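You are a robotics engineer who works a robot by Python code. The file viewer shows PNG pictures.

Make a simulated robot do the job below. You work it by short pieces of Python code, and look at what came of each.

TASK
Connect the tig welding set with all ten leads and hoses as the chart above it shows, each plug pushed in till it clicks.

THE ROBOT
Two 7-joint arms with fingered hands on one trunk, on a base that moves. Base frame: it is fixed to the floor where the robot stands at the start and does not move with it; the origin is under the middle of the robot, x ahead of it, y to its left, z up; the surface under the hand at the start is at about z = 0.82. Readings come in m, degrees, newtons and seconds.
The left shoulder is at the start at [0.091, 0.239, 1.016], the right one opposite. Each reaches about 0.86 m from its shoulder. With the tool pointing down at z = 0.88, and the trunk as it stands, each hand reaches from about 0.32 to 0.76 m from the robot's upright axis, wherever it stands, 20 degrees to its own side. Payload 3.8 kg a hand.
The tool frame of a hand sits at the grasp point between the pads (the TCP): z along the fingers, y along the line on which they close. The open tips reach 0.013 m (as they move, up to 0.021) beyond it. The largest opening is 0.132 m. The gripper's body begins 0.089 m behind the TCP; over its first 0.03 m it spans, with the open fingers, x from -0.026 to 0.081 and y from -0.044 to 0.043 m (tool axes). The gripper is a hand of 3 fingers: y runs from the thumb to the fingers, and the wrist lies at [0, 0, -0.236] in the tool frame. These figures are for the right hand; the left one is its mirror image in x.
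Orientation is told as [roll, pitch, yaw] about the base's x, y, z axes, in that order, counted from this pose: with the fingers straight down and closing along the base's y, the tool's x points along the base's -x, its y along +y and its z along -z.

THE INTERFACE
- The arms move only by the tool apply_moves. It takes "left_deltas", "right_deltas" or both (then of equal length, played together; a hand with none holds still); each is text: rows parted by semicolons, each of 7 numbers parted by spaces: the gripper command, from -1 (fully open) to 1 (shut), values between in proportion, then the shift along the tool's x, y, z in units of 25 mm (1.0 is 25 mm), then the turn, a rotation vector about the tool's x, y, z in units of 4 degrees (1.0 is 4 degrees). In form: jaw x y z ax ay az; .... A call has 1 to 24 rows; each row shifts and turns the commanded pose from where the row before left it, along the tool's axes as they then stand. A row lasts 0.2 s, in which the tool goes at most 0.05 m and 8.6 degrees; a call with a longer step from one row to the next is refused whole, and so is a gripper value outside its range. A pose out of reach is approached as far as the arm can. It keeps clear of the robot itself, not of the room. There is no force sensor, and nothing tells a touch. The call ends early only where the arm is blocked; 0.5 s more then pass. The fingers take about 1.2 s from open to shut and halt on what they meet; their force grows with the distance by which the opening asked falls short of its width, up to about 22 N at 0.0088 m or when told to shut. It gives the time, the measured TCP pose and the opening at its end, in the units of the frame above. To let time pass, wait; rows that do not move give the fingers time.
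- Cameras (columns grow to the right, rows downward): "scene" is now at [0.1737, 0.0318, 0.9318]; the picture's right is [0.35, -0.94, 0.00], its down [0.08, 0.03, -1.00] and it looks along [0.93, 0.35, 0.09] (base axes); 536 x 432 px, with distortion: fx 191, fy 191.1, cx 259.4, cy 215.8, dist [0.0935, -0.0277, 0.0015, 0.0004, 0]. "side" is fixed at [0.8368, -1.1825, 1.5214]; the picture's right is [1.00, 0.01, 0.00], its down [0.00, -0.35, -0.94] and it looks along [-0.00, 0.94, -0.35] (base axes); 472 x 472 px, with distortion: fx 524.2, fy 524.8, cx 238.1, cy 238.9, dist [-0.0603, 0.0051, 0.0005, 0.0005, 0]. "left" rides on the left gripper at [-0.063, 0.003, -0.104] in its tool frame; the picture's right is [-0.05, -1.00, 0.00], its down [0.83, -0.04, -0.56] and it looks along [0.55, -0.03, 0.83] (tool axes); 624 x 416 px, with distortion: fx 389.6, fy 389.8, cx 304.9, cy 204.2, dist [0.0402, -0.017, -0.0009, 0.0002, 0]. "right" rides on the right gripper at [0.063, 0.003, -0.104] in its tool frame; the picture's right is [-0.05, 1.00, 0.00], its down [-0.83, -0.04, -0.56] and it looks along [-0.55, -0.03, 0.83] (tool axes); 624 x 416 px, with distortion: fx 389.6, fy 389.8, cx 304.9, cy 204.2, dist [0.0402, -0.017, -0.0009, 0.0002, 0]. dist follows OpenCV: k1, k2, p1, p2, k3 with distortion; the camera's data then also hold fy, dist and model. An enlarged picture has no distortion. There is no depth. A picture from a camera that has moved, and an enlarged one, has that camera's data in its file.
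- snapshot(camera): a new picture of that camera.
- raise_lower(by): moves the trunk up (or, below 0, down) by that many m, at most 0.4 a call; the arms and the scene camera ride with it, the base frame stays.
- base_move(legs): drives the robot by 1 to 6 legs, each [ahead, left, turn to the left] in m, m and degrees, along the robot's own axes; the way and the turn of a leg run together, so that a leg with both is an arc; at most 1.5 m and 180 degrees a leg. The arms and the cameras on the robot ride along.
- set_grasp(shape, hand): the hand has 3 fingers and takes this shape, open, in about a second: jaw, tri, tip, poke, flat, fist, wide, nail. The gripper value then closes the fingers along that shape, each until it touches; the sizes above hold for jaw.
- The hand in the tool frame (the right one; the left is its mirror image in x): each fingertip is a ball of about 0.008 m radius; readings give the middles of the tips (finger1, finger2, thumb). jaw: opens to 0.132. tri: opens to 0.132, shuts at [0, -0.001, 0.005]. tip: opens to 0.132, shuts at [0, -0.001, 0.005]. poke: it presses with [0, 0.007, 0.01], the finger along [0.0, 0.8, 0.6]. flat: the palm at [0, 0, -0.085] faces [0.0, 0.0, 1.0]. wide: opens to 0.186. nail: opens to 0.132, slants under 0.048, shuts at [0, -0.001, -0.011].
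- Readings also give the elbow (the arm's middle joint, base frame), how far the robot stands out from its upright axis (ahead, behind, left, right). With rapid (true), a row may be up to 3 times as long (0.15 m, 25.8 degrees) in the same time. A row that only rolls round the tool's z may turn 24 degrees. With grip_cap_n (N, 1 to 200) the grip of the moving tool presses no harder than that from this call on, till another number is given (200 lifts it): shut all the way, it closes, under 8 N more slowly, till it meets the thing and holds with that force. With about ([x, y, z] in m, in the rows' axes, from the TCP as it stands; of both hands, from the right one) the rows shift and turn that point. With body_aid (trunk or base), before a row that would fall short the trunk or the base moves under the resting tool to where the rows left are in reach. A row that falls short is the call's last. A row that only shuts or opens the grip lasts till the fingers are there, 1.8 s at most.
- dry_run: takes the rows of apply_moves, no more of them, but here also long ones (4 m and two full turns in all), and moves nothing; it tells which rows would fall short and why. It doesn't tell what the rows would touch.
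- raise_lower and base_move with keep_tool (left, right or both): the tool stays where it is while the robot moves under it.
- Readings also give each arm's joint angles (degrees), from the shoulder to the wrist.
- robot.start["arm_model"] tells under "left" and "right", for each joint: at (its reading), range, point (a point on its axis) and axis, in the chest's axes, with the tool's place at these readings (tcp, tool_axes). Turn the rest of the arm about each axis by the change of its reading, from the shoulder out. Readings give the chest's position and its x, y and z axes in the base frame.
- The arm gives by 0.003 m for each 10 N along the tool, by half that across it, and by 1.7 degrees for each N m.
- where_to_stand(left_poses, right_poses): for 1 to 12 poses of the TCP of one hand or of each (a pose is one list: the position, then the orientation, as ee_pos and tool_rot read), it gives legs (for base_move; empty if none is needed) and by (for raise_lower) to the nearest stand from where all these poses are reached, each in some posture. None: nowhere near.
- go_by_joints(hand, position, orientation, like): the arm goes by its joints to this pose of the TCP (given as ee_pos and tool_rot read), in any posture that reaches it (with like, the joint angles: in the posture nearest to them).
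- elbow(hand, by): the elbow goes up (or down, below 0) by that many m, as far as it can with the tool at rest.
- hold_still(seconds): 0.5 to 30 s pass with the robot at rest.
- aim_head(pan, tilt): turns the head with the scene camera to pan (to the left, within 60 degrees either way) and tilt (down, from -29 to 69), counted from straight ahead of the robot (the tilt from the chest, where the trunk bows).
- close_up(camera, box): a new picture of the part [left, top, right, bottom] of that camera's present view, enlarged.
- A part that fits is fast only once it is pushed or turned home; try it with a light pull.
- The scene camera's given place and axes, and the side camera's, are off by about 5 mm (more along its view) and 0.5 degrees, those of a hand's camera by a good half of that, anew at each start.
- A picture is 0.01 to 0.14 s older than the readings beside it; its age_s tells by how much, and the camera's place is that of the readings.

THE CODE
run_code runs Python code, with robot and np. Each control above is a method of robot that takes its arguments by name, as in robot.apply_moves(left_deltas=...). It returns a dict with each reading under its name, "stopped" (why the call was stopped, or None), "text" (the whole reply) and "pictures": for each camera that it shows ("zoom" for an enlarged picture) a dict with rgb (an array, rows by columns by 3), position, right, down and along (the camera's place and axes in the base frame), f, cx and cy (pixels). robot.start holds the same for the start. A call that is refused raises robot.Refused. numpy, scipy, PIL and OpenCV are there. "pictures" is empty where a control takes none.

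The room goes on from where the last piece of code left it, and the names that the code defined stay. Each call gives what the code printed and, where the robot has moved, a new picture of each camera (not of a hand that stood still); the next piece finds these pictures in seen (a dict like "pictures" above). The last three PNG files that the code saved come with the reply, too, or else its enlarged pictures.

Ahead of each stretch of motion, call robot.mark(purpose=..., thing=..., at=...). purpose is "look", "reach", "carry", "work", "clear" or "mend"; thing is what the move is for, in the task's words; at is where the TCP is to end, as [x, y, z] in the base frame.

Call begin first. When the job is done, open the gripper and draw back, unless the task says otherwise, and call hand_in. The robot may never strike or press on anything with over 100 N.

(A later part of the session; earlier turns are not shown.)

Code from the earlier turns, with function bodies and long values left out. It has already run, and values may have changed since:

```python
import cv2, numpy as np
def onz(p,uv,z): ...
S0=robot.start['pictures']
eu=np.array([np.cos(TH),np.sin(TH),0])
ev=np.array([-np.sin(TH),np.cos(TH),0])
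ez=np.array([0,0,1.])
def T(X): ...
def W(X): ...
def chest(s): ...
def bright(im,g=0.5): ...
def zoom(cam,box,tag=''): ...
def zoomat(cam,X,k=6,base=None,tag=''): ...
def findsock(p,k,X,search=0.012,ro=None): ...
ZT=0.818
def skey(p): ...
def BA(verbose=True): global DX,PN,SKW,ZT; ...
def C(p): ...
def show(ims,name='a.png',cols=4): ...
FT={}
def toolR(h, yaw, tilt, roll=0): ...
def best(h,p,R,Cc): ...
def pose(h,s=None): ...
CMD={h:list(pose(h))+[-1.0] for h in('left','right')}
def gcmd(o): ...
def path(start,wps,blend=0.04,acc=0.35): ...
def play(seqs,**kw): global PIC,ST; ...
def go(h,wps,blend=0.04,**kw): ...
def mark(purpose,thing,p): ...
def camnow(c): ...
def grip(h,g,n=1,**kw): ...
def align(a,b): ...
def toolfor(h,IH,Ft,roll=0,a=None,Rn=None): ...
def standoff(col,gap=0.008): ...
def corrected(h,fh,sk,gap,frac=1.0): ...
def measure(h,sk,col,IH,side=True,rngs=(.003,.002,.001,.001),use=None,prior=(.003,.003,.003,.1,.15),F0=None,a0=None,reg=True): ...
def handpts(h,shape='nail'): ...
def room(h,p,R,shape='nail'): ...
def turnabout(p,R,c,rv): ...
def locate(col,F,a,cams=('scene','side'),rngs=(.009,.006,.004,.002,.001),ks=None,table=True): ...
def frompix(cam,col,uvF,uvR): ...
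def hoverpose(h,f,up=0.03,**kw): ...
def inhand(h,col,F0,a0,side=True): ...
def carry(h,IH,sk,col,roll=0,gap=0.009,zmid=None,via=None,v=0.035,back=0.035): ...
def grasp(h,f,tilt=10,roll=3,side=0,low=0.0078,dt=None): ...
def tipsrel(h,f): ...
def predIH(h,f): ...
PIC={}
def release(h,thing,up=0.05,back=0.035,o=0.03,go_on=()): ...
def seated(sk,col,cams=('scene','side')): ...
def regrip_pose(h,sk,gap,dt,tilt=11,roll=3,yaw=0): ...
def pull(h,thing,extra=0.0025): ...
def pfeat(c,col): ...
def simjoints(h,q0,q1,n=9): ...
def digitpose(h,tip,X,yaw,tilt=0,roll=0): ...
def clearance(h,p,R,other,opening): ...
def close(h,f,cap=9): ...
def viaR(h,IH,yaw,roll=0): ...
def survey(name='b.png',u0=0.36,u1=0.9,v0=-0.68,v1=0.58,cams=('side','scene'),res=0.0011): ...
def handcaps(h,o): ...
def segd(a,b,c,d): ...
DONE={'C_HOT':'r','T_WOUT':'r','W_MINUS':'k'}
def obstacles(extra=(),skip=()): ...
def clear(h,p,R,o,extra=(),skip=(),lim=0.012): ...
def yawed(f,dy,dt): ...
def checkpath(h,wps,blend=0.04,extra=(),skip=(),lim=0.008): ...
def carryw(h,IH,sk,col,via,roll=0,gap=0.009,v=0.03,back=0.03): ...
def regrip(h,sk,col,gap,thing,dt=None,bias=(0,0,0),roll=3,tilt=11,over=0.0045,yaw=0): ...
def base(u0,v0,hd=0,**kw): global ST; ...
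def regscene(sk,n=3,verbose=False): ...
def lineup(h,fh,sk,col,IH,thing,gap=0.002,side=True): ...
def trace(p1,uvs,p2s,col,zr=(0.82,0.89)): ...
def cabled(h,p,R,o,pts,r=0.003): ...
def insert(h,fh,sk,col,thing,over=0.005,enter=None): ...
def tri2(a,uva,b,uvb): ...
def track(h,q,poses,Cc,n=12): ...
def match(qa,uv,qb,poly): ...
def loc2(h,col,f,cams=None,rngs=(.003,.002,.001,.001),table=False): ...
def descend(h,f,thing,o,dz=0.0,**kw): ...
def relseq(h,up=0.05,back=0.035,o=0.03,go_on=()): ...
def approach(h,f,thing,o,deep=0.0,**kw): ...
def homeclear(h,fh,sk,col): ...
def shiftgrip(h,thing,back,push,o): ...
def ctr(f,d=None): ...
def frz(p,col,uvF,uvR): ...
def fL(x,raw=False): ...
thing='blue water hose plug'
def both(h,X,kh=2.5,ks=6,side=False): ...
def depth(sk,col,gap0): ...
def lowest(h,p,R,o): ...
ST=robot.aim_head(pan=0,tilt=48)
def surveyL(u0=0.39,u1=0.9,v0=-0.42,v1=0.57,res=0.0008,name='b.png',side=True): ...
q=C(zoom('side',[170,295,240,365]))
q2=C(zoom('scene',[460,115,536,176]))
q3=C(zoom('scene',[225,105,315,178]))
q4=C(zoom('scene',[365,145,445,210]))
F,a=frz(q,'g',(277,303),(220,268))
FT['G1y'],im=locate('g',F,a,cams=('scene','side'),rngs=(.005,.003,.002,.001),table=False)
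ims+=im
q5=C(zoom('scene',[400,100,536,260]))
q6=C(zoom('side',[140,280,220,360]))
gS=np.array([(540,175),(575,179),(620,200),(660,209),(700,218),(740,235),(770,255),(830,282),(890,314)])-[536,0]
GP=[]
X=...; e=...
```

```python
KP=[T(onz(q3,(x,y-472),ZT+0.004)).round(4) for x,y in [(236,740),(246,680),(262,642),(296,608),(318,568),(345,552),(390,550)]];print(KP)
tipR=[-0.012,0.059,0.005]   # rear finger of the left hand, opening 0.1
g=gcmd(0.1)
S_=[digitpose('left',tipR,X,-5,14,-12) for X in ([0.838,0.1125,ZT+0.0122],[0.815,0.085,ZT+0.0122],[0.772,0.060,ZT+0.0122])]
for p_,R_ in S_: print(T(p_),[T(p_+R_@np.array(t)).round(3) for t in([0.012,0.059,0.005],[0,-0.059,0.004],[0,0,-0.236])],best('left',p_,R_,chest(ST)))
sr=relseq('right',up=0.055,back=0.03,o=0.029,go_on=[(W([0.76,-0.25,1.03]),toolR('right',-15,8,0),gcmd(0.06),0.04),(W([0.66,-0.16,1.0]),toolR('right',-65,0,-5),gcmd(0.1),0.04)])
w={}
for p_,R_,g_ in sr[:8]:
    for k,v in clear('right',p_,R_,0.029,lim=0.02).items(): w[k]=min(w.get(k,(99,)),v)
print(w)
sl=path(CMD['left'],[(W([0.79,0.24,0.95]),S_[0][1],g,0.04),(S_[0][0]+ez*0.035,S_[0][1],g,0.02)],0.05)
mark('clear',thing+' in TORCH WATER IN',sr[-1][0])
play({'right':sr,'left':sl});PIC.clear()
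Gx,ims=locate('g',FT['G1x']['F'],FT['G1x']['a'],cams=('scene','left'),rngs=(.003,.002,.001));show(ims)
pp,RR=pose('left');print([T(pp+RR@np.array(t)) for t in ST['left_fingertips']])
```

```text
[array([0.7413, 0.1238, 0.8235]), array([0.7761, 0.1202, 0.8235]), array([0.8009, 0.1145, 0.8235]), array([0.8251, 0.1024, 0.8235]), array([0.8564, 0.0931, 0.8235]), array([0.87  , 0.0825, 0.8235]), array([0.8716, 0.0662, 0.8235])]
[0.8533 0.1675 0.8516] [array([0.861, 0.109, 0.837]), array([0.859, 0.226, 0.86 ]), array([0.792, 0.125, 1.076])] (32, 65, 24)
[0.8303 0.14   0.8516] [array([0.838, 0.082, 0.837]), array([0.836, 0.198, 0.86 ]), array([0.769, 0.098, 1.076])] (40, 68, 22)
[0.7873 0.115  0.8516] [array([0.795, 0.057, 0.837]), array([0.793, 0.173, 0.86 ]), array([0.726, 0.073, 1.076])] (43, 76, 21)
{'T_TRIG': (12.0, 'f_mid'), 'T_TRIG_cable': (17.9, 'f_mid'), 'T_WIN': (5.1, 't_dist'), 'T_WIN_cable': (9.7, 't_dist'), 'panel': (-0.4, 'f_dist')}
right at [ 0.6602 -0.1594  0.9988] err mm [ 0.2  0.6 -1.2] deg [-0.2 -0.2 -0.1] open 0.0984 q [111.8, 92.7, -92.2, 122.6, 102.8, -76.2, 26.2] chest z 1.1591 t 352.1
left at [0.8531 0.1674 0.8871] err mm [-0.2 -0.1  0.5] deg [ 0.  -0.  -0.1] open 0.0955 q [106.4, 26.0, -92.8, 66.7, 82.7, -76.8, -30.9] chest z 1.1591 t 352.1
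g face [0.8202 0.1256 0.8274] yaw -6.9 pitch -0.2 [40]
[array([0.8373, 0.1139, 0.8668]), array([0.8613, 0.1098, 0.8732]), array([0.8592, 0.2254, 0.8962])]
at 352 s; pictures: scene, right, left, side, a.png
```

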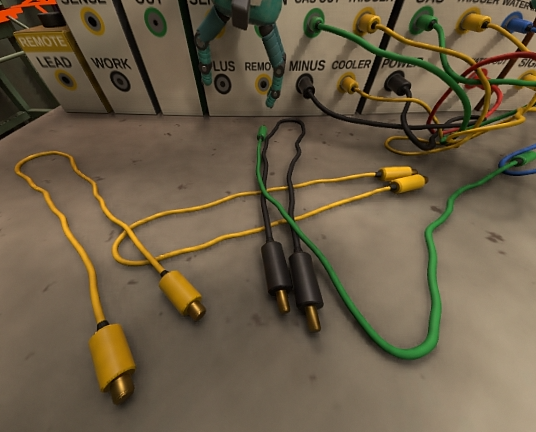

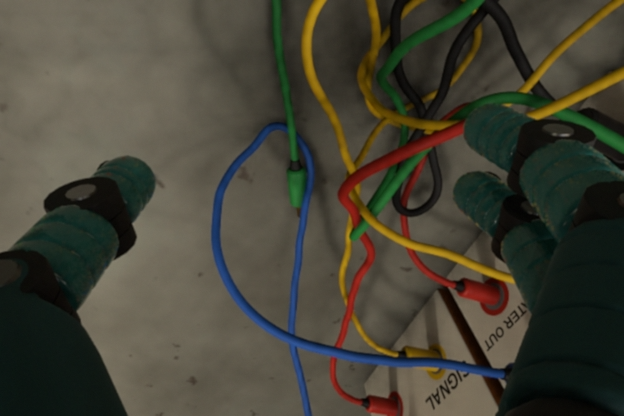

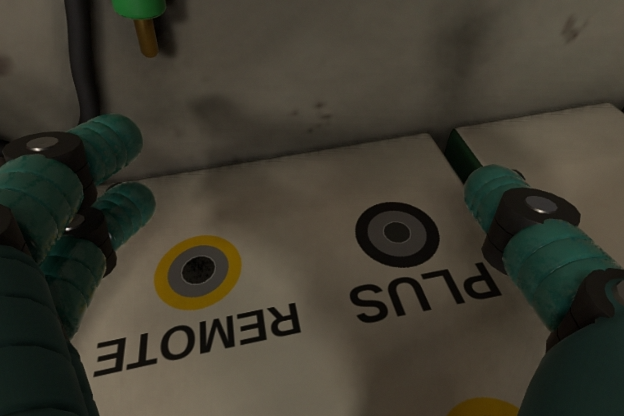

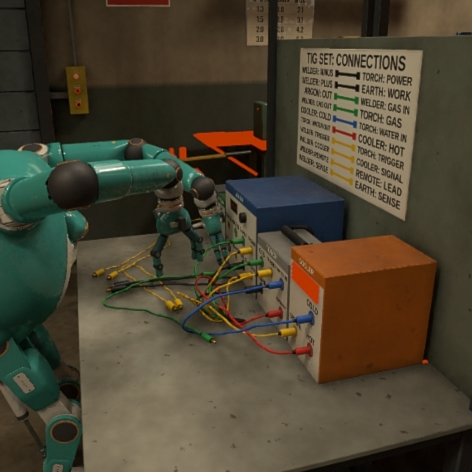

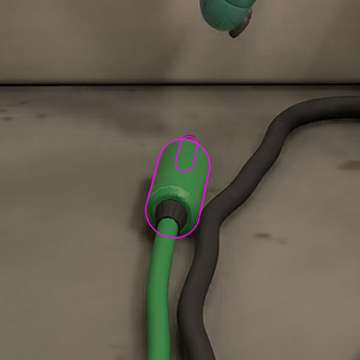

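```python
h='left';col='g';sk='A_OUT';thing='green argon hose plug'
dv=ev*0.0003
mark('work','black work lead (slide its loop off the green plug)',S_[2][0])
play({h:path(CMD[h],[(S_[0][0]+ez*0.016+dv,S_[0][1],g,0.012),(S_[0][0]+dv,S_[0][1],g,0.007),(S_[1][0],S_[1][1],g,0.012),(S_[2][0],S_[2][1],g,0.012),(S_[2][0]+W([0,0.006,0.015]),S_[2][1],g,0.01)],0.003)})
p,R=grasp(h,Gx,tilt=8,roll=3,dt=0.0205);mark('reach',thing,p)
go(h,[(S_[2][0]+W([0.004,0.01,0.035]),S_[2][1],gcmd(0.08),0.02),(p+ez*0.05,R,gcmd(0.025),0.02)],blend=0.01);PIC.clear()
f=loc2(h,col,Gx,cams=('left','scene'),rngs=(.012,.008,.005,.003,.002,.001),table=True)
```

```text
left at [0.789  0.1226 0.8651] err mm [ 1.7  1.6 -1.5] deg [ 0.  -0.  -0.1] open 0.1001 q [107.7, 22.9, -94.7, 77.7, 81.3, -77.5, -16.5] chest z 1.1578 t 355.2
left at [0.8012 0.1279 0.8683] err mm [-0.1  0.9  1.3] deg [ 0.1 -0.3  0.2] open 0.0279 q [101.7, 31.1, -87.0, 76.7, 88.1, -70.2, -28.4] chest z 1.1579 t 356.7
g face [0.8216 0.1274 0.8273] yaw 13.6 pitch 0.0 [50, 34]
at 357 s; pictures: scene, left, side, a.png
```

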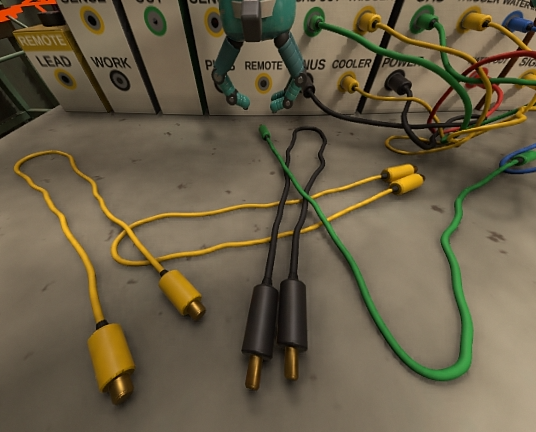

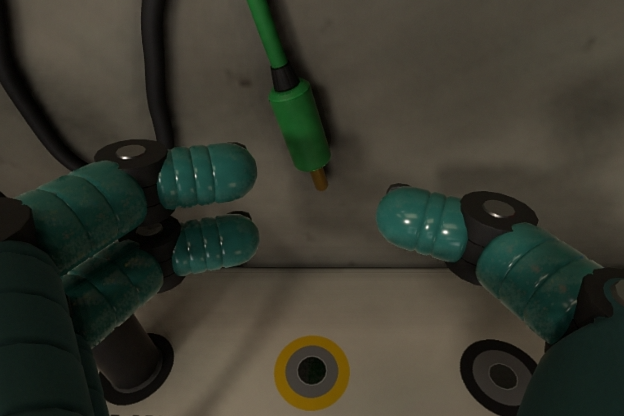

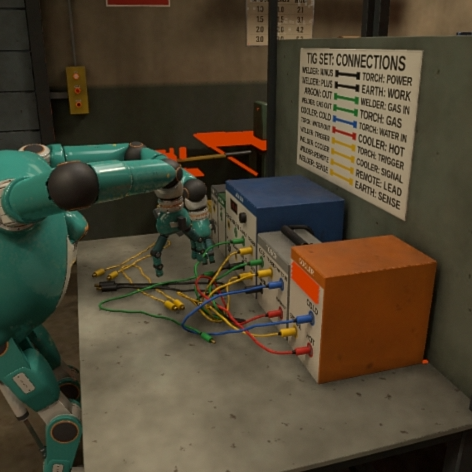

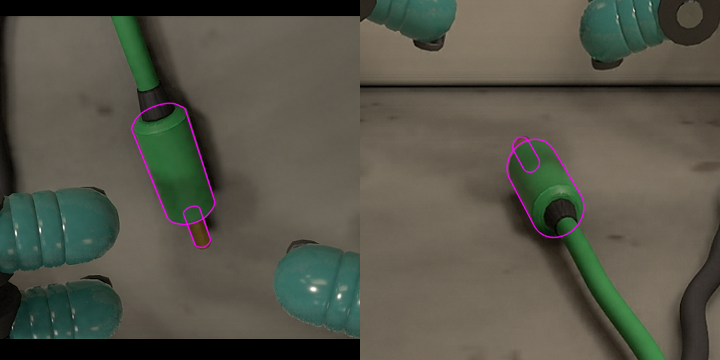

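```python
p,R=grasp(h,f,tilt=8,roll=3,dt=0.0205)
bk=[T(onz(C(camnow('scene')),uv,ZT+0.004)) for uv in [(287,163),(293,145),(295,132),(305,128)]];print([b_.round(3) for b_ in bk],cabled(h,p,R,0.025,bk,0.004))
descend(h,f,thing,0.025,dz=0.0,tilt=8,roll=3,dt=0.0205)
grip(h,1.0,n=3,grip_cap_n=13);tipsrel(h,f);PIC.clear()
fh,IH=inhand(h,col,f['F'],f['a'],side=False)
```

```text
[array([0.71 , 0.088, 0.824]), array([0.766, 0.073, 0.824]), array([0.815, 0.063, 0.824]), array([0.831, 0.042, 0.824])] (3.8, 'f_mid')
left at [0.8052 0.1215 0.8192] err mm [ 1.7 -0.   3.1] deg [-0.1 -0.   0.1] open 0.0242 q [98.6, 25.5, -90.0, 70.7, 84.4, -68.2, -7.8] chest z 1.1581 t 358.6
 tips (back, left, up) mm [[30.9, -22.1, 2.6], [6.4, -21.0, 6.1], [18.2, 21.2, 3.1]]
left at [0.8044 0.1226 0.8168] err mm [0.9 1.  0.7] deg [-0.1  0.1  0.1] open 0.0134 q [98.5, 25.4, -90.0, 70.6, 84.4, -68.1, -7.9] chest z 1.158 t 359.7
 tips (back, left, up) mm [[32.1, -13.4, 0.4], [7.5, -12.7, 3.4], [19.3, 16.3, 1.7]]
in tool [ 0.0177 -0.0007 -0.0086] [ 0.9778 -0.0007  0.2094] [13.4 -4.2] [55, 23]
 tips (back, left, up) mm [[30.5, -14.1, -2.3], [6.2, -13.4, 2.6], [17.9, 15.6, -0.0]]
at 360 s; pictures: scene, left, side, a.png
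```

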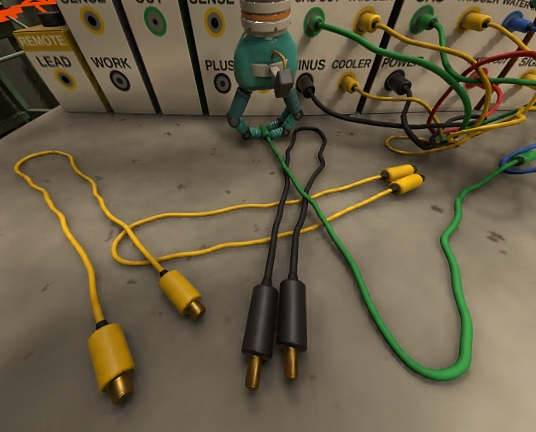

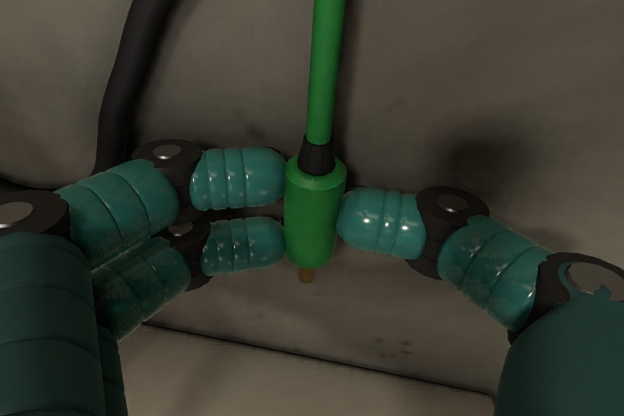

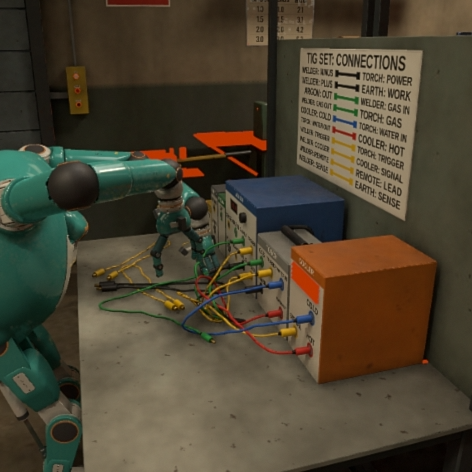

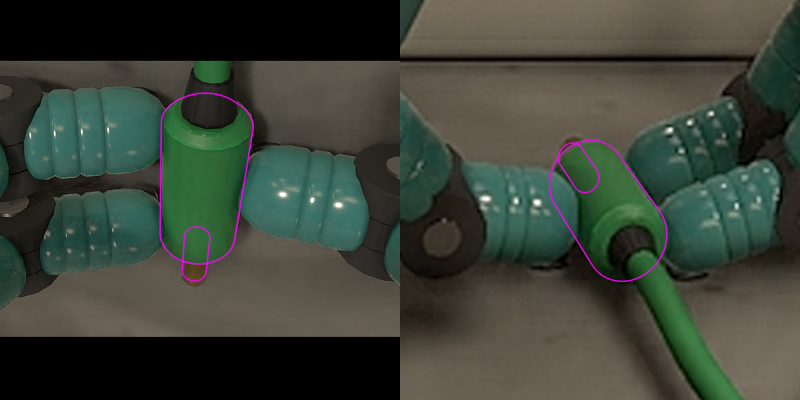

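```python
ps0=C(camnow('scene'));ims=[]
for n,c_,uF,uR in (('K1a','k',(257,352),(267,290)),('K1b','k',(292,344),(293,284)),('YAa','y',(191,303),(166,275)),('YAb','y',(117,372),(104,328))):
    F,a=frz(ps0,c_,uF,uR);FT[n],im=locate(c_,F,a,cams=('scene','side'),rngs=(.006,.004,.002,.001));ims+=im[:1]
IH=(np.array([0.0188,-0.0012,-0.008]),np.array([0.987,0.0,0.16]));IH=(IH[0],IH[1]/np.linalg.norm(IH[1]))
pc,Rc=CMD[h][:2]
wps=[(pc+ez*0.002,Rc,1.0,0.001),(pc+W([-0.002,0.01,0.05]),toolR(h,15,12,2),1.0,0.02)]+carryw(h,IH,sk,col,via=[([0.805,0.25,0.935],15,0)],roll=0,gap=0.009,v=0.03,back=0.025)
checkpath(h,wps)
mark('carry',thing+' to ARGON OUT',wps[-1][0])
ST=robot.aim_head(pan=0,tilt=36)
go(h,wps);PIC.clear()
fh,IH,pcs=measure(h,sk,col,IH,rngs=(.005,.003,.002,.001,.001),prior=(.004,.004,.004,.15,.25));tipsrel(h,fh);homeclear(h,fh,sk,col)
```

```text
k face [0.4625 0.135  0.831 ] yaw 170.0 pitch -0.3 [107, 63]
k face [0.4668 0.1103 0.8311] yaw 171.5 pitch -0.5 [116, 65]
y face [0.4952 0.1867 0.829 ] yaw -130.7 pitch -0.5 [83, 61]
y face [0.452  0.2221 0.8293] yaw -138.4 pitch -0.4 [91, 75]
path clearance {}
left at [0.8562 0.2988 0.9495] err mm [0.8 0.3 0.7] deg [0.1 0.  0.3] open 0.0113 q [105.0, 51.5, -86.3, 78.2, 94.1, -76.0, -40.4] chest z 1.1579 t 364.2
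 left shift [-0.4 -0.4 -0.6] n115 r[16.54 11.66]; scene shift [ 0.  -0.2 -0.4] n46 r[16.44 11.6 ]; side shift [-0.2  0.1  0. ] n117 r[15.81 11.67];
tip-socket [-9.5  1.7  1.2] face [-23.4   1.3   0.7] yaw,pitch [1.9 1.9] [41, 26, 17] sd [0.3 0.2 0.2] [0.5 0.5]
in tool [ 0.0176 -0.0021 -0.0082] [ 0.9915 -0.0284  0.1273] was [ 0.0188 -0.0012 -0.008 ] [0.9871 0.     0.16  ]
 tips (back, left, up) mm [[29.7, -14.4, -1.5], [6.3, -13.6, 2.0], [17.6, 13.7, 2.5]]
{'panel': (-1.6, 'f_dist')}
at 364 s; pictures: scene, left, side, a.png
```

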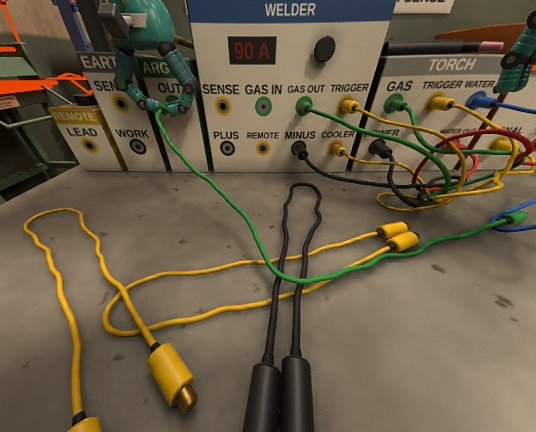

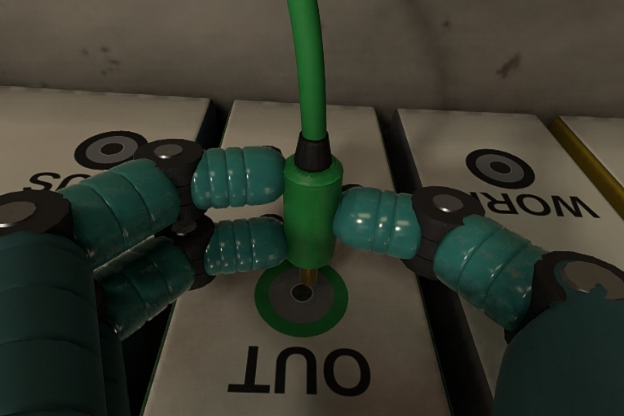

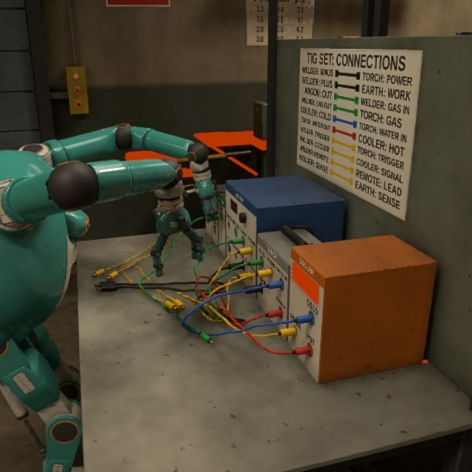

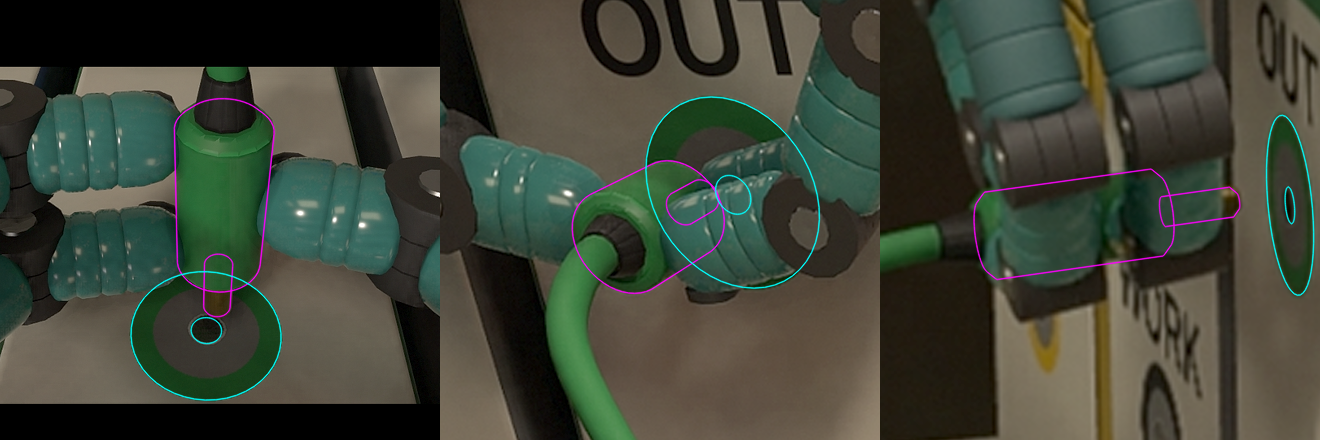

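```python
ok=insert(h,fh,sk,col,thing+' in ARGON OUT',over=0.005)
f,ims=depth(sk,col,0.001);show(ims)
```

```text
left at [0.869  0.2994 0.9485] err mm [-0.4  1.6 -0.2] deg [ 0.  -0.2  0.1] open 0.0108 q [104.6, 48.6, -85.6, 71.2, 95.9, -77.7, -47.0] chest z 1.1579 t 365.8
left at [0.8793 0.2987 0.9484] err mm [-4.   1.  -0.3] deg [ 0.  -0.1  0.1] open 0.0102 q [104.4, 46.5, -85.2, 66.8, 96.2, -78.2, -49.5] chest z 1.1596 t 366.9
A_OUT face [-1.4  0.  -0.1] [0.2 1.3] [8, 24, 34]
 tips (back, left, up) mm [[28.8, -11.7, -0.9], [4.8, -13.0, 1.3], [15.9, 14.4, 2.0]]
at 367 s; pictures: scene, left, side, a.png
```

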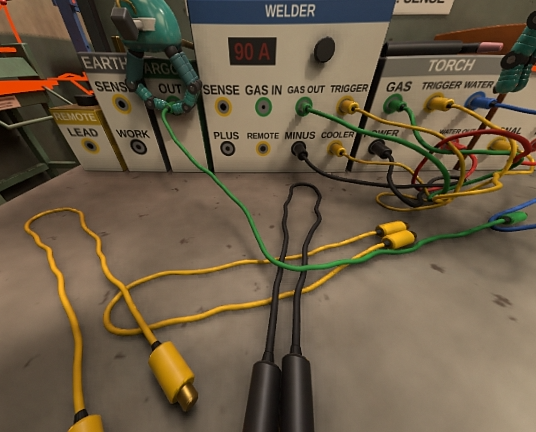

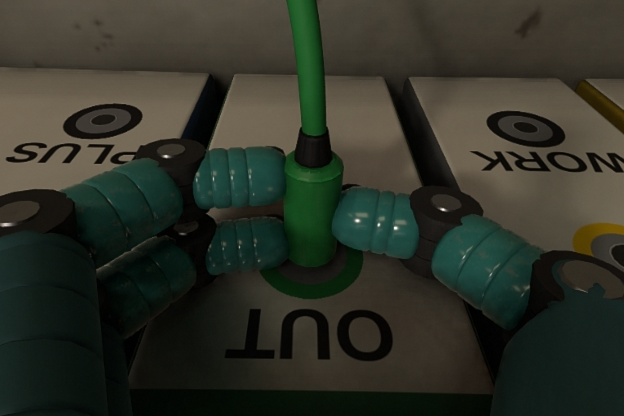

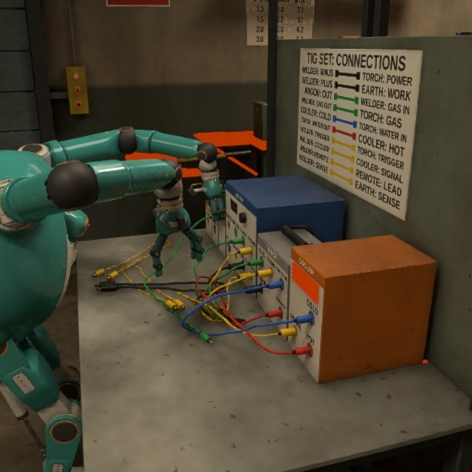

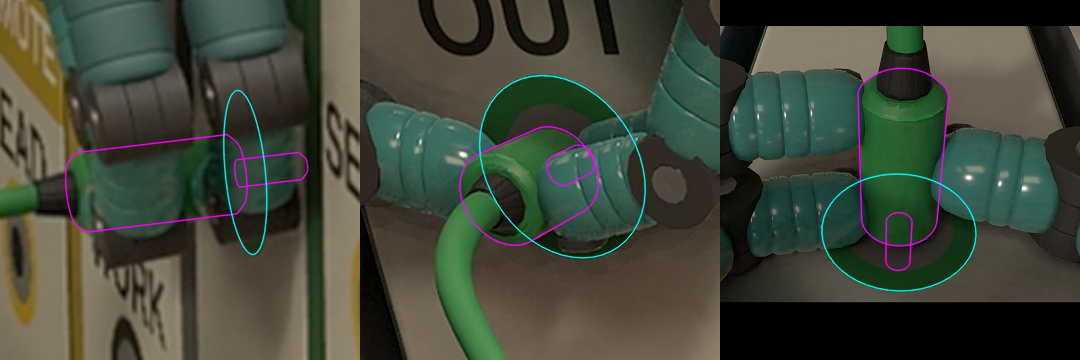

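```python
def slideback(h,thing,back,o):
    pc,Rc=CMD[h][:2];e=T(pose(h)[0]-pc)[0];p0=pc+eu*e*0.8;g=gcmd(o);p1=pc+eu*(e-back)
    mark('work',thing,p1)
    play({h:[(p0,Rc,g),(p1-eu*0.0005,Rc,g),(p1-eu*0.0005,Rc,g),(p1,Rc,g)]})
slideback(h,thing+' in ARGON OUT',0.0045,0.022)
f,ims=depth(sk,col,0.001);show(ims)
```

```text
left at [0.8754 0.2991 0.9496] err mm [0.5 1.3 0.9] deg [ 0.  -0.2  0.1] open 0.0202 q [104.4, 47.5, -85.1, 68.9, 95.8, -78.1, -48.3] chest z 1.1581 t 368.2
A_OUT face [-1.2 -0.  -0.1] [0.4 2.7] [20, 20, 51]
 tips (back, left, up) mm [[33.3, -18.3, 0.8], [8.6, -19.1, 2.0], [20.3, 19.1, 3.4]]
at 368 s; pictures: scene, left, side, a.png
```

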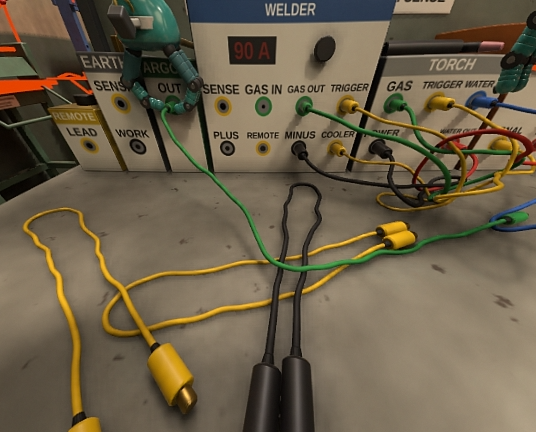

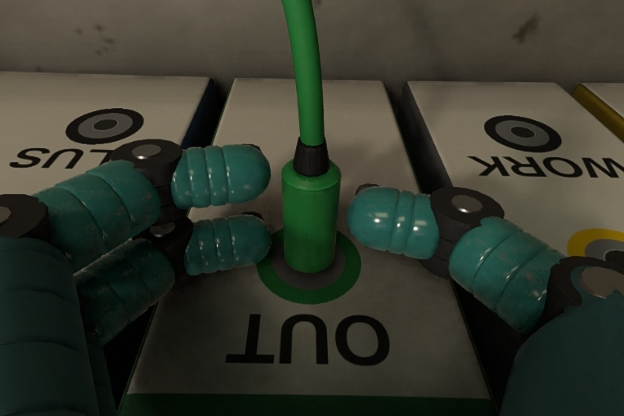

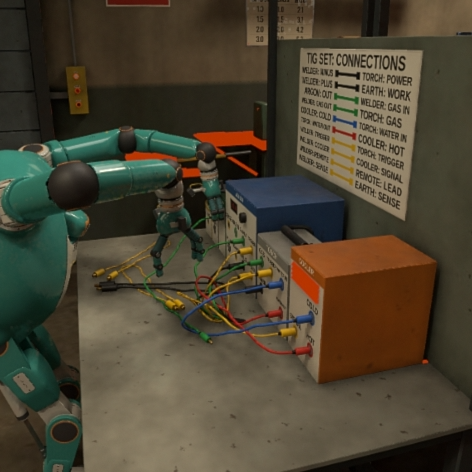

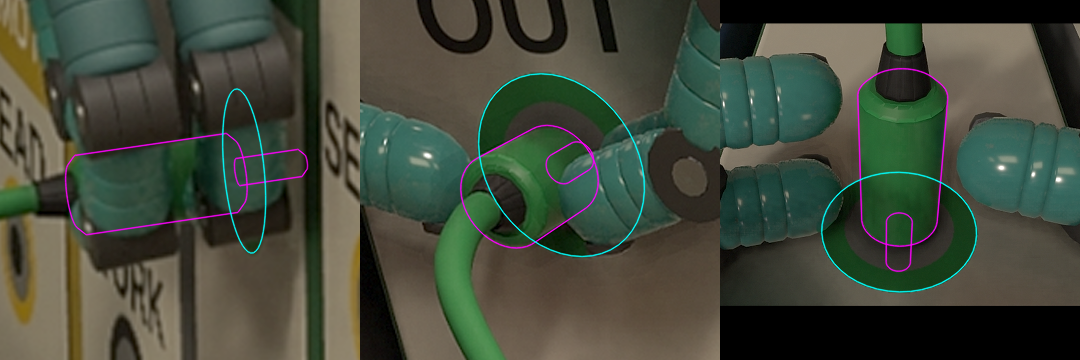

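```python
pc,Rc=CMD[h][:2];pc=pc-ez*0.0015-ev*0.0007
play({h:[(pc,Rc,1.0)]},grip_cap_n=200)
go(h,[(pc+eu*0.0062,Rc,1.0,0.003)])
f,ims=depth(sk,col,0.0005)
pull(h,thing+' in ARGON OUT')
f,ims2=depth(sk,col,0.0005);show(ims+ims2,cols=3)
surveyL(u0=0.45,u1=0.9,v0=-0.35,v1=0.55,res=0.0008,side=False)
```

```text
left at [0.8749 0.2969 0.9481] err mm [ 0.1 -0.2  0.9] deg [ 0.  -0.3  0.1] open 0.0126 q [104.2, 47.4, -85.0, 68.9, 95.7, -77.9, -48.2] chest z 1.1582 t 368.9
left at [0.875  0.2985 0.9472] err mm [-6.1  1.4  0. ] deg [0.1 0.1 0.1] open 0.0105 q [104.1, 46.8, -85.0, 67.6, 95.8, -78.2, -49.0] chest z 1.1585 t 369.8
A_OUT face [-1.1 -0.  -0.1] [1.2 2.8] [7, 17, 38]
 tips (back, left, up) mm [[33.7, -12.5, -1.6], [9.8, -13.1, 0.9], [19.9, 13.8, 1.9]]
left at [0.8741 0.2984 0.9465] err mm [ 2.6  1.4 -0.7] deg [-0.1 -0.4  0.1] open 0.0106 q [104.1, 47.7, -84.8, 69.5, 95.3, -77.9, -47.7] chest z 1.1586 t 370.6
A_OUT face [-1.  -0.  -0.1] [1.1 2.9] [2, 14, 34]
 tips (back, left, up) mm [[34.8, -12.5, -2.2], [10.9, -13.1, 0.4], [21.1, 13.8, 1.2]]
at 371 s; pictures: scene, left, side, a.png, b.png
```

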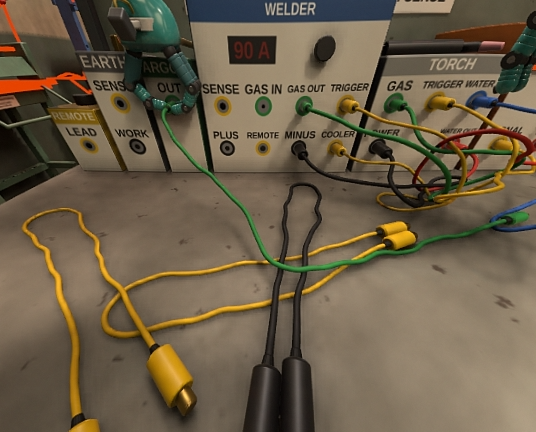

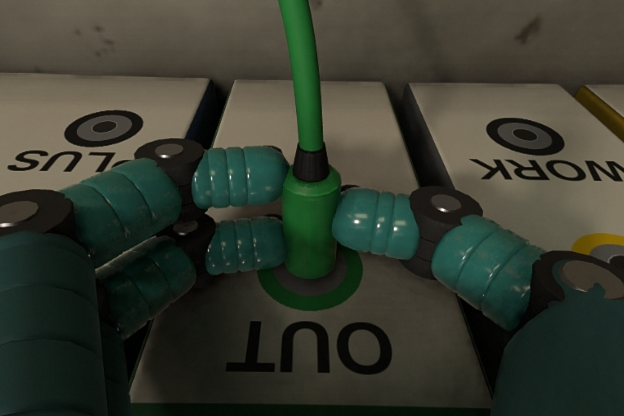

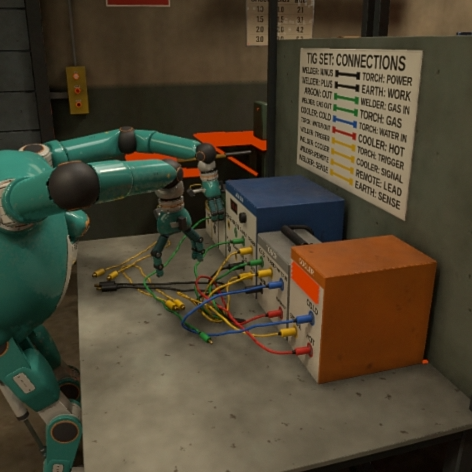

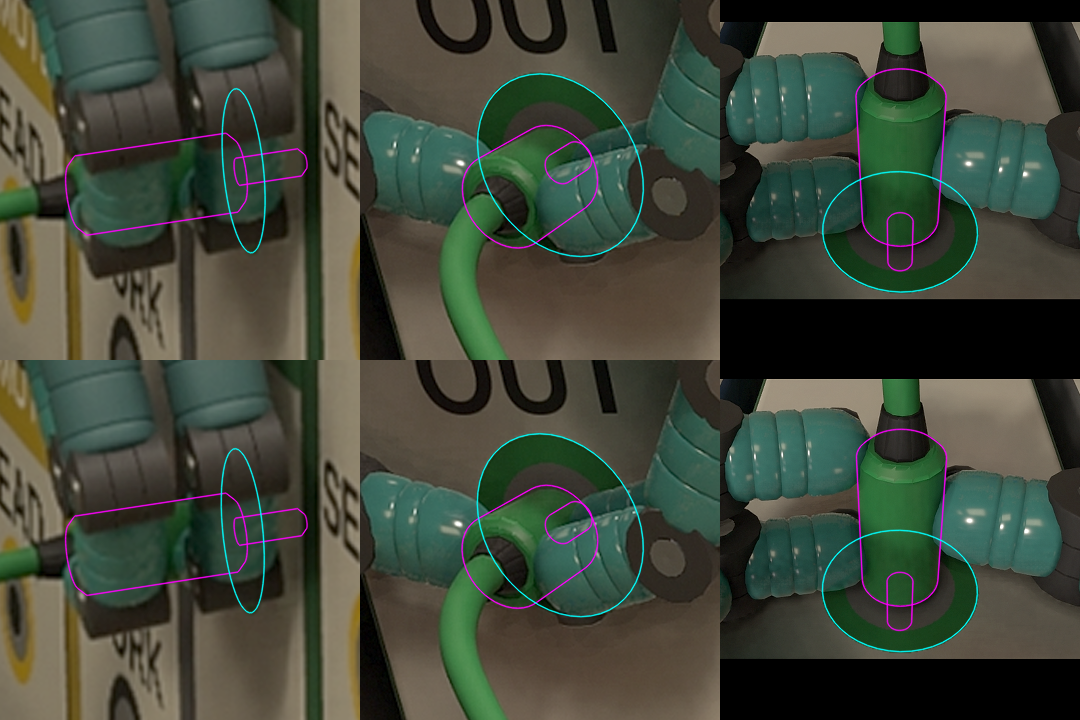

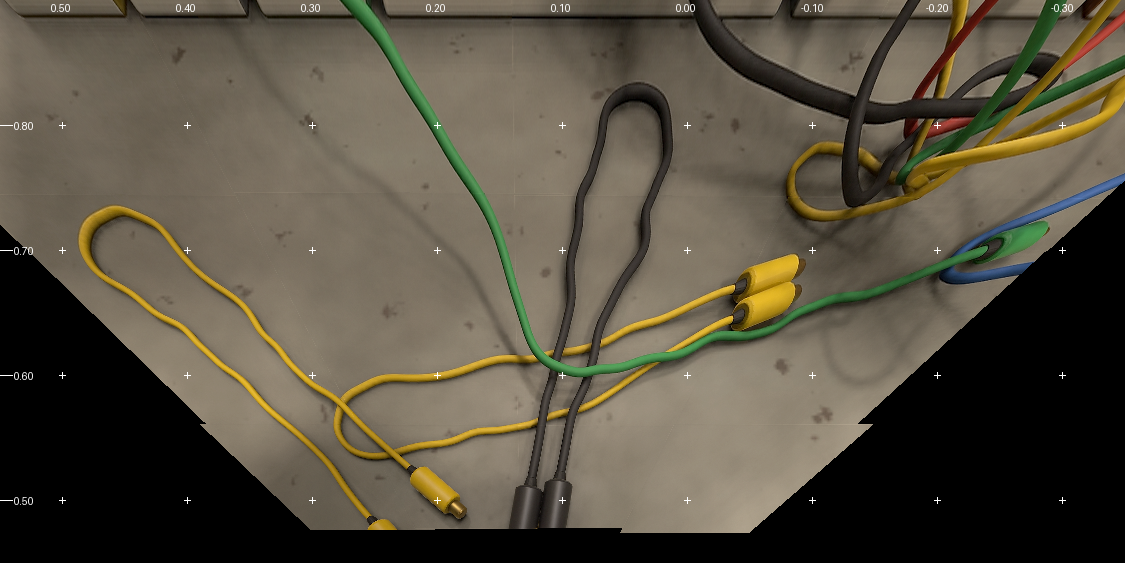

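```python
DONE[sk]=col
sl=relseq('left',up=0.055,back=0.03,o=0.027,go_on=[(W([0.75,0.37,1.02]),toolR('left',-25,8,0),gcmd(0.05),0.04)])
mark('clear',thing+' in ARGON OUT',sl[-1][0]);play({'left':sl});PIC.clear()
f,ims,_=seated('A_OUT','g');show(ims)
q5=C(zoom('scene',[360,160,536,302]));q6=C(zoom('side',[140,280,220,360]))
show([bright(x['rgb'],0.8) for x in (q5,q6)],'b.png')
```

```text
left at [0.7494 0.3708 1.0196] err mm [-0.6  0.8 -0.4] deg [ 0.1 -0.  -0. ] open 0.0497 q [106.8, 76.1, -81.3, 105.2, 101.3, -80.3, -62.7] chest z 1.159 t 373.1
A_OUT face [-1.1  0.  -0.3] [1.6 1.8] [36, 32]
at 373 s; pictures: scene, left, side, a.png, b.png
```

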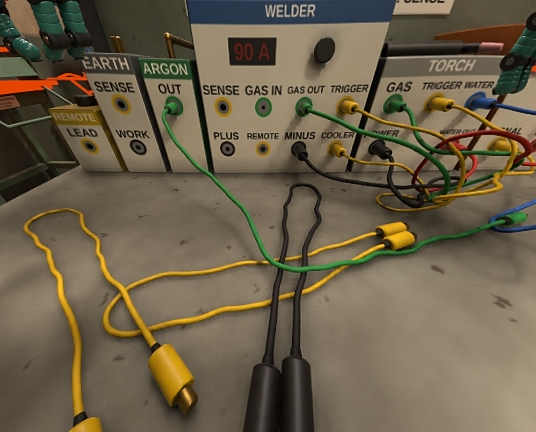

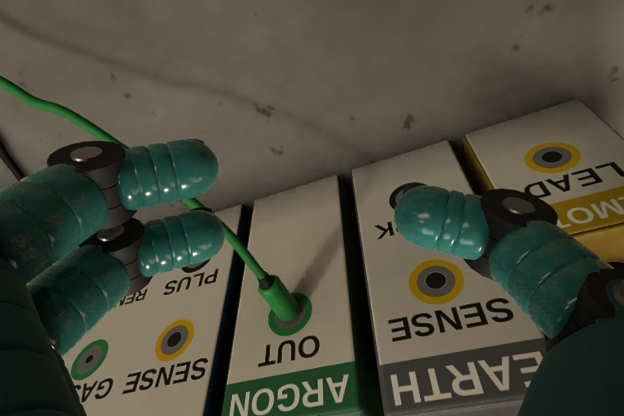

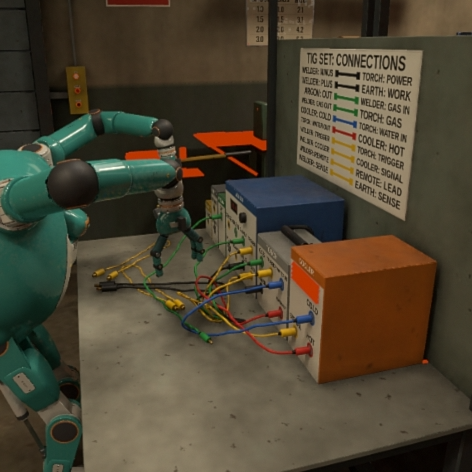

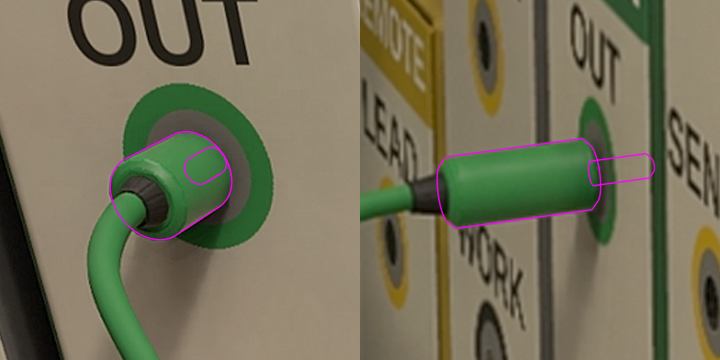

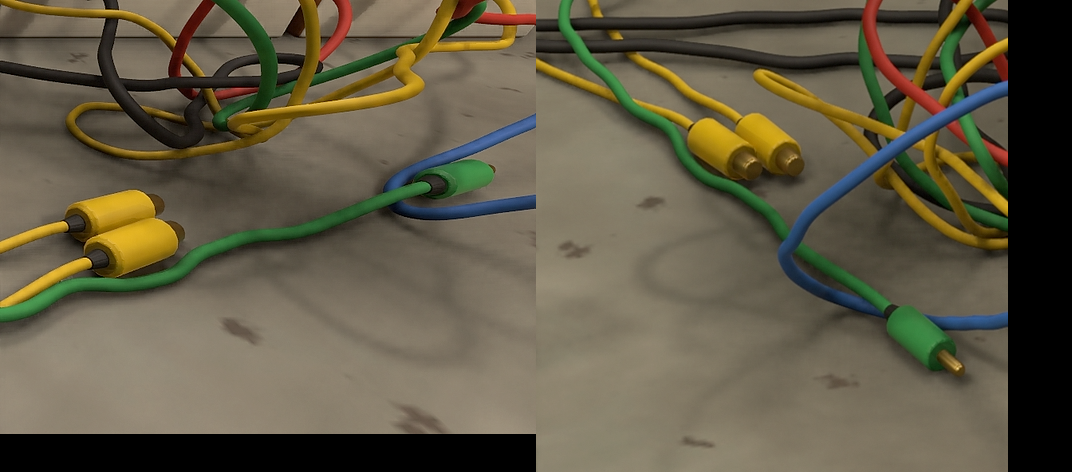

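```python
ims=[]
for k in ('A_OUT','W_GASOUT','T_GAS','W_TRIG','T_TRIG','T_WIN','C_COLD'):
    f,im,pp_=seated(k,DONE[k],cams=('side',));ims+=im
    r=findsock(C(zoomat('side',SKW[k]-eu*0.015,6,S0['side'])),k,SKW[k],0.003);print('   ring',None if not r else ((T(r['X']-SKW[k])*1000).round(1),r['n']))
show(ims)
f,im,pp_=seated('A_OUT','g',cams=('left',));f,im2,pp_=seated('A_OUT','g',cams=('left','scene','side'));show(im+im2,'b.png')
```

```text
A_OUT face [-0.9 -0.  -0. ] [0.5 1.2] [39]
   ring (array([-0. , -0.3,  0.1]), 89)
W_GASOUT face [-0.   0.   0.1] [-0.  -0.2] [34]
   ring (array([ 0.,  0., -0.]), 102)
T_GAS face [-0.2  0.   0. ] [0.2 0.4] [39]
   ring (array([-0. , -0.3,  0.2]), 106)
W_TRIG face [-6.1 -0.  -0.1] [0.6 1.6] [53]
   ring (array([ 0. , -0.5, -0.1]), 87)
T_TRIG face [-5.6 -0.  -0.1] [0.2 0.6] [54]
   ring (array([-0. , -0.1,  0. ]), 92)
T_WIN face [-0.4  0.   0. ] [0.1 0.1] [34]
   ring (array([ 0. , -0.1,  0.1]), 105)
C_COLD face [-0.6  0.1  0.1] [0.1 0.1] [34]
   ring (array([ 0. , -0.5,  0. ]), 106)
A_OUT face [-1.6  0.1 -0.1] [-0.1  0.1] [35]
A_OUT face [-1.   0.  -0.3] [1.4 1.9] [34, 36, 34]
at 373 s; pictures: a.png, b.png
```

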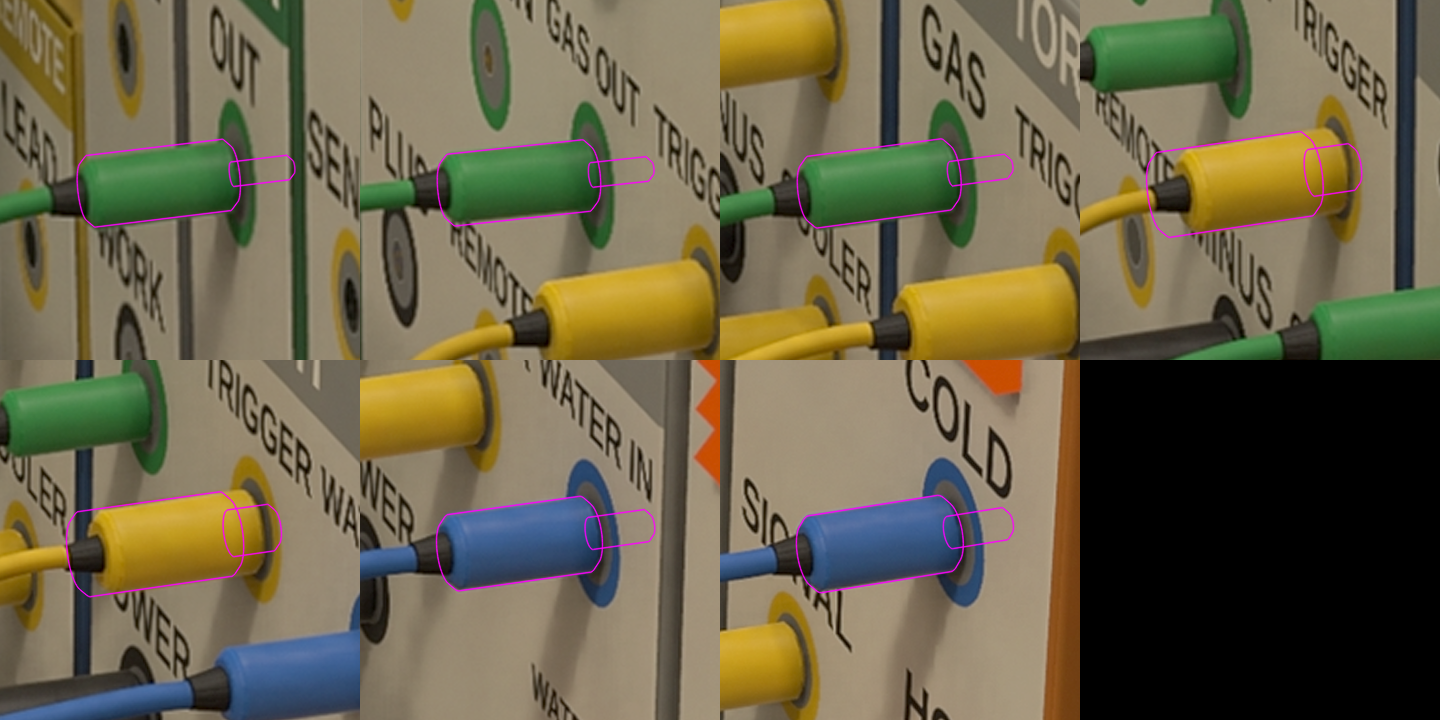

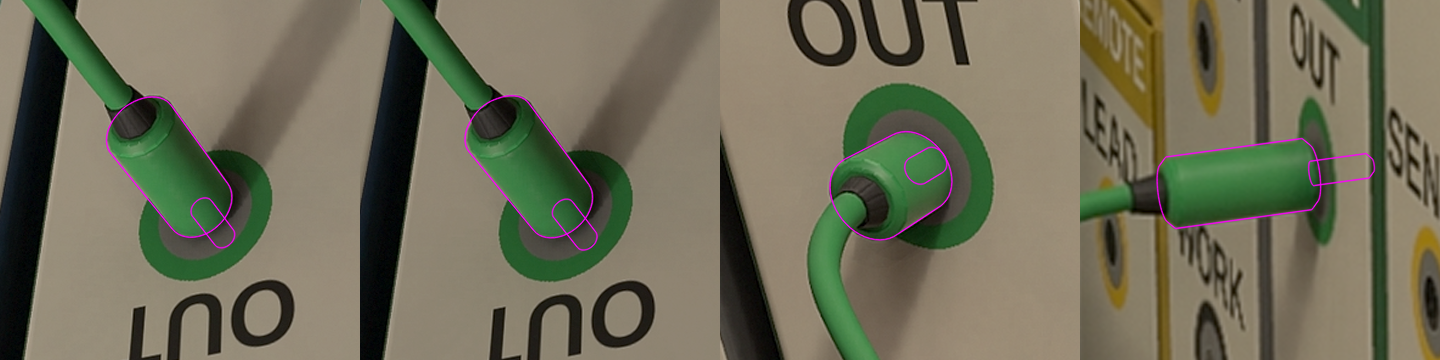

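```python
p,R=regrip_pose(h,sk,0.001,0.021,tilt=11,roll=0);g=gcmd(0.027)
mark('mend',thing+' in ARGON OUT (press it fully home)',p)
go(h,[(p-R[:,2]*0.045-eu*0.01,R,g,0.035),(p-R[:,2]*0.018,R,g,0.015),(p,R,g,0.007)],blend=0.015)
f,ims=depth(sk,col,0.001);show(ims)
```

```text
left at [0.8768 0.2993 0.9493] err mm [ 0.9 -0.2  1.1] deg [-0.  -0.2 -0.4] open 0.0252 q [104.7, 49.9, -85.9, 74.1, 92.7, -74.9, -43.0] chest z 1.1571 t 375.5
A_OUT face [-1.4 -0.  -0.1] [1.1 2.4] [10, 15, 48]
 tips (back, left, up) mm [[31.9, -20.8, -0.7], [7.8, -21.9, 3.1], [19.5, 22.6, 2.5]]
at 375 s; pictures: scene, left, side, a.png
```

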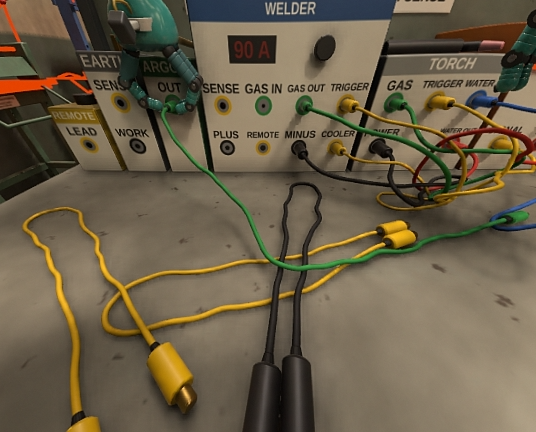

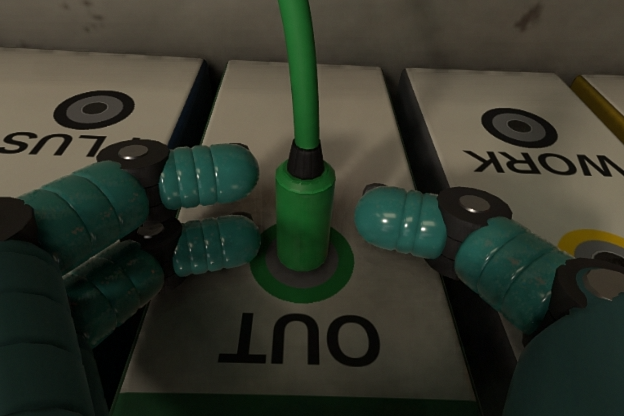

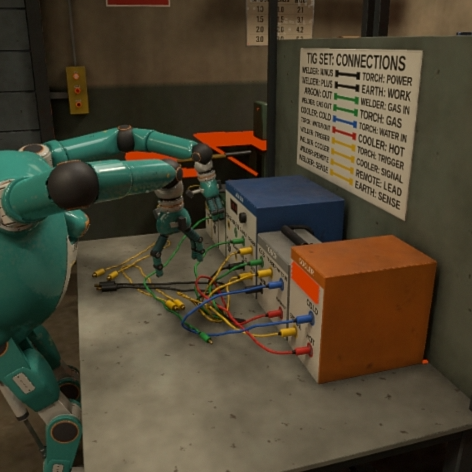

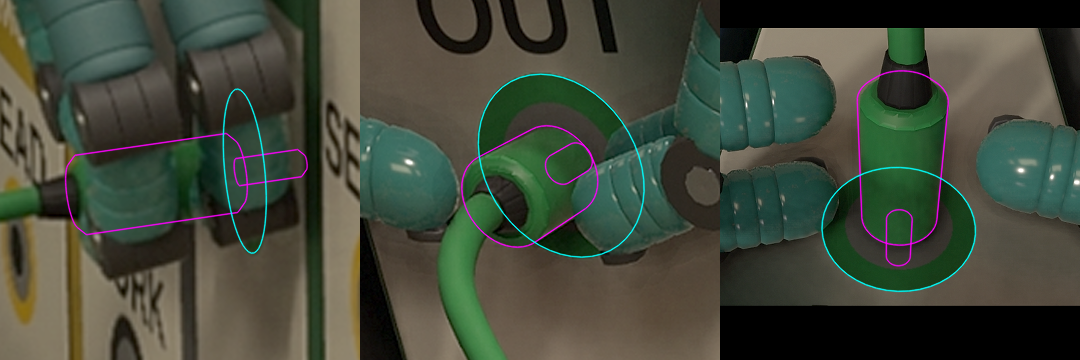

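```python
pc,Rc=CMD[h][:2];p1=pc-ez*0.0028-eu*0.0008
play({h:[(p1,Rc,gcmd(0.025))]*2})
grip(h,1.0,n=2,grip_cap_n=200)
go(h,[(p1+ez*0.0022+ev*0.0004,Rc,1.0,0.002),(p1+ez*0.0022+ev*0.0004+eu*0.0075,Rc,1.0,0.003)],blend=0.0005)
f,ims=depth(sk,col,0.0005);show(ims)
```

```text
left at [0.8758 0.301  0.9461] err mm [0.8 1.5 0.7] deg [ 0.3 -0.1 -0.1] open 0.0253 q [104.4, 49.9, -85.9, 74.5, 92.4, -74.7, -42.7] chest z 1.1571 t 375.9
left at [0.8754 0.3012 0.9458] err mm [0.3 1.7 0.4] deg [ 0.2 -0.2 -0.3] open 0.0114 q [104.4, 49.9, -85.9, 74.5, 92.4, -74.6, -42.7] chest z 1.1571 t 377.3
left at [0.8771 0.301  0.947 ] err mm [-5.5  1.1 -0.6] deg [ 0.4  0.2 -0.4] open 0.0106 q [104.4, 49.1, -85.7, 72.9, 92.8, -75.2, -43.9] chest z 1.1576 t 378.4
A_OUT face [ 0.5  0.  -0. ] [-0.7 -0.7] [5, 25, 47]
 tips (back, left, up) mm [[32.6, -12.0, -5.1], [9.2, -11.4, 0.3], [21.6, 14.9, 0.1]]
at 378 s; pictures: scene, left, side, a.png
```

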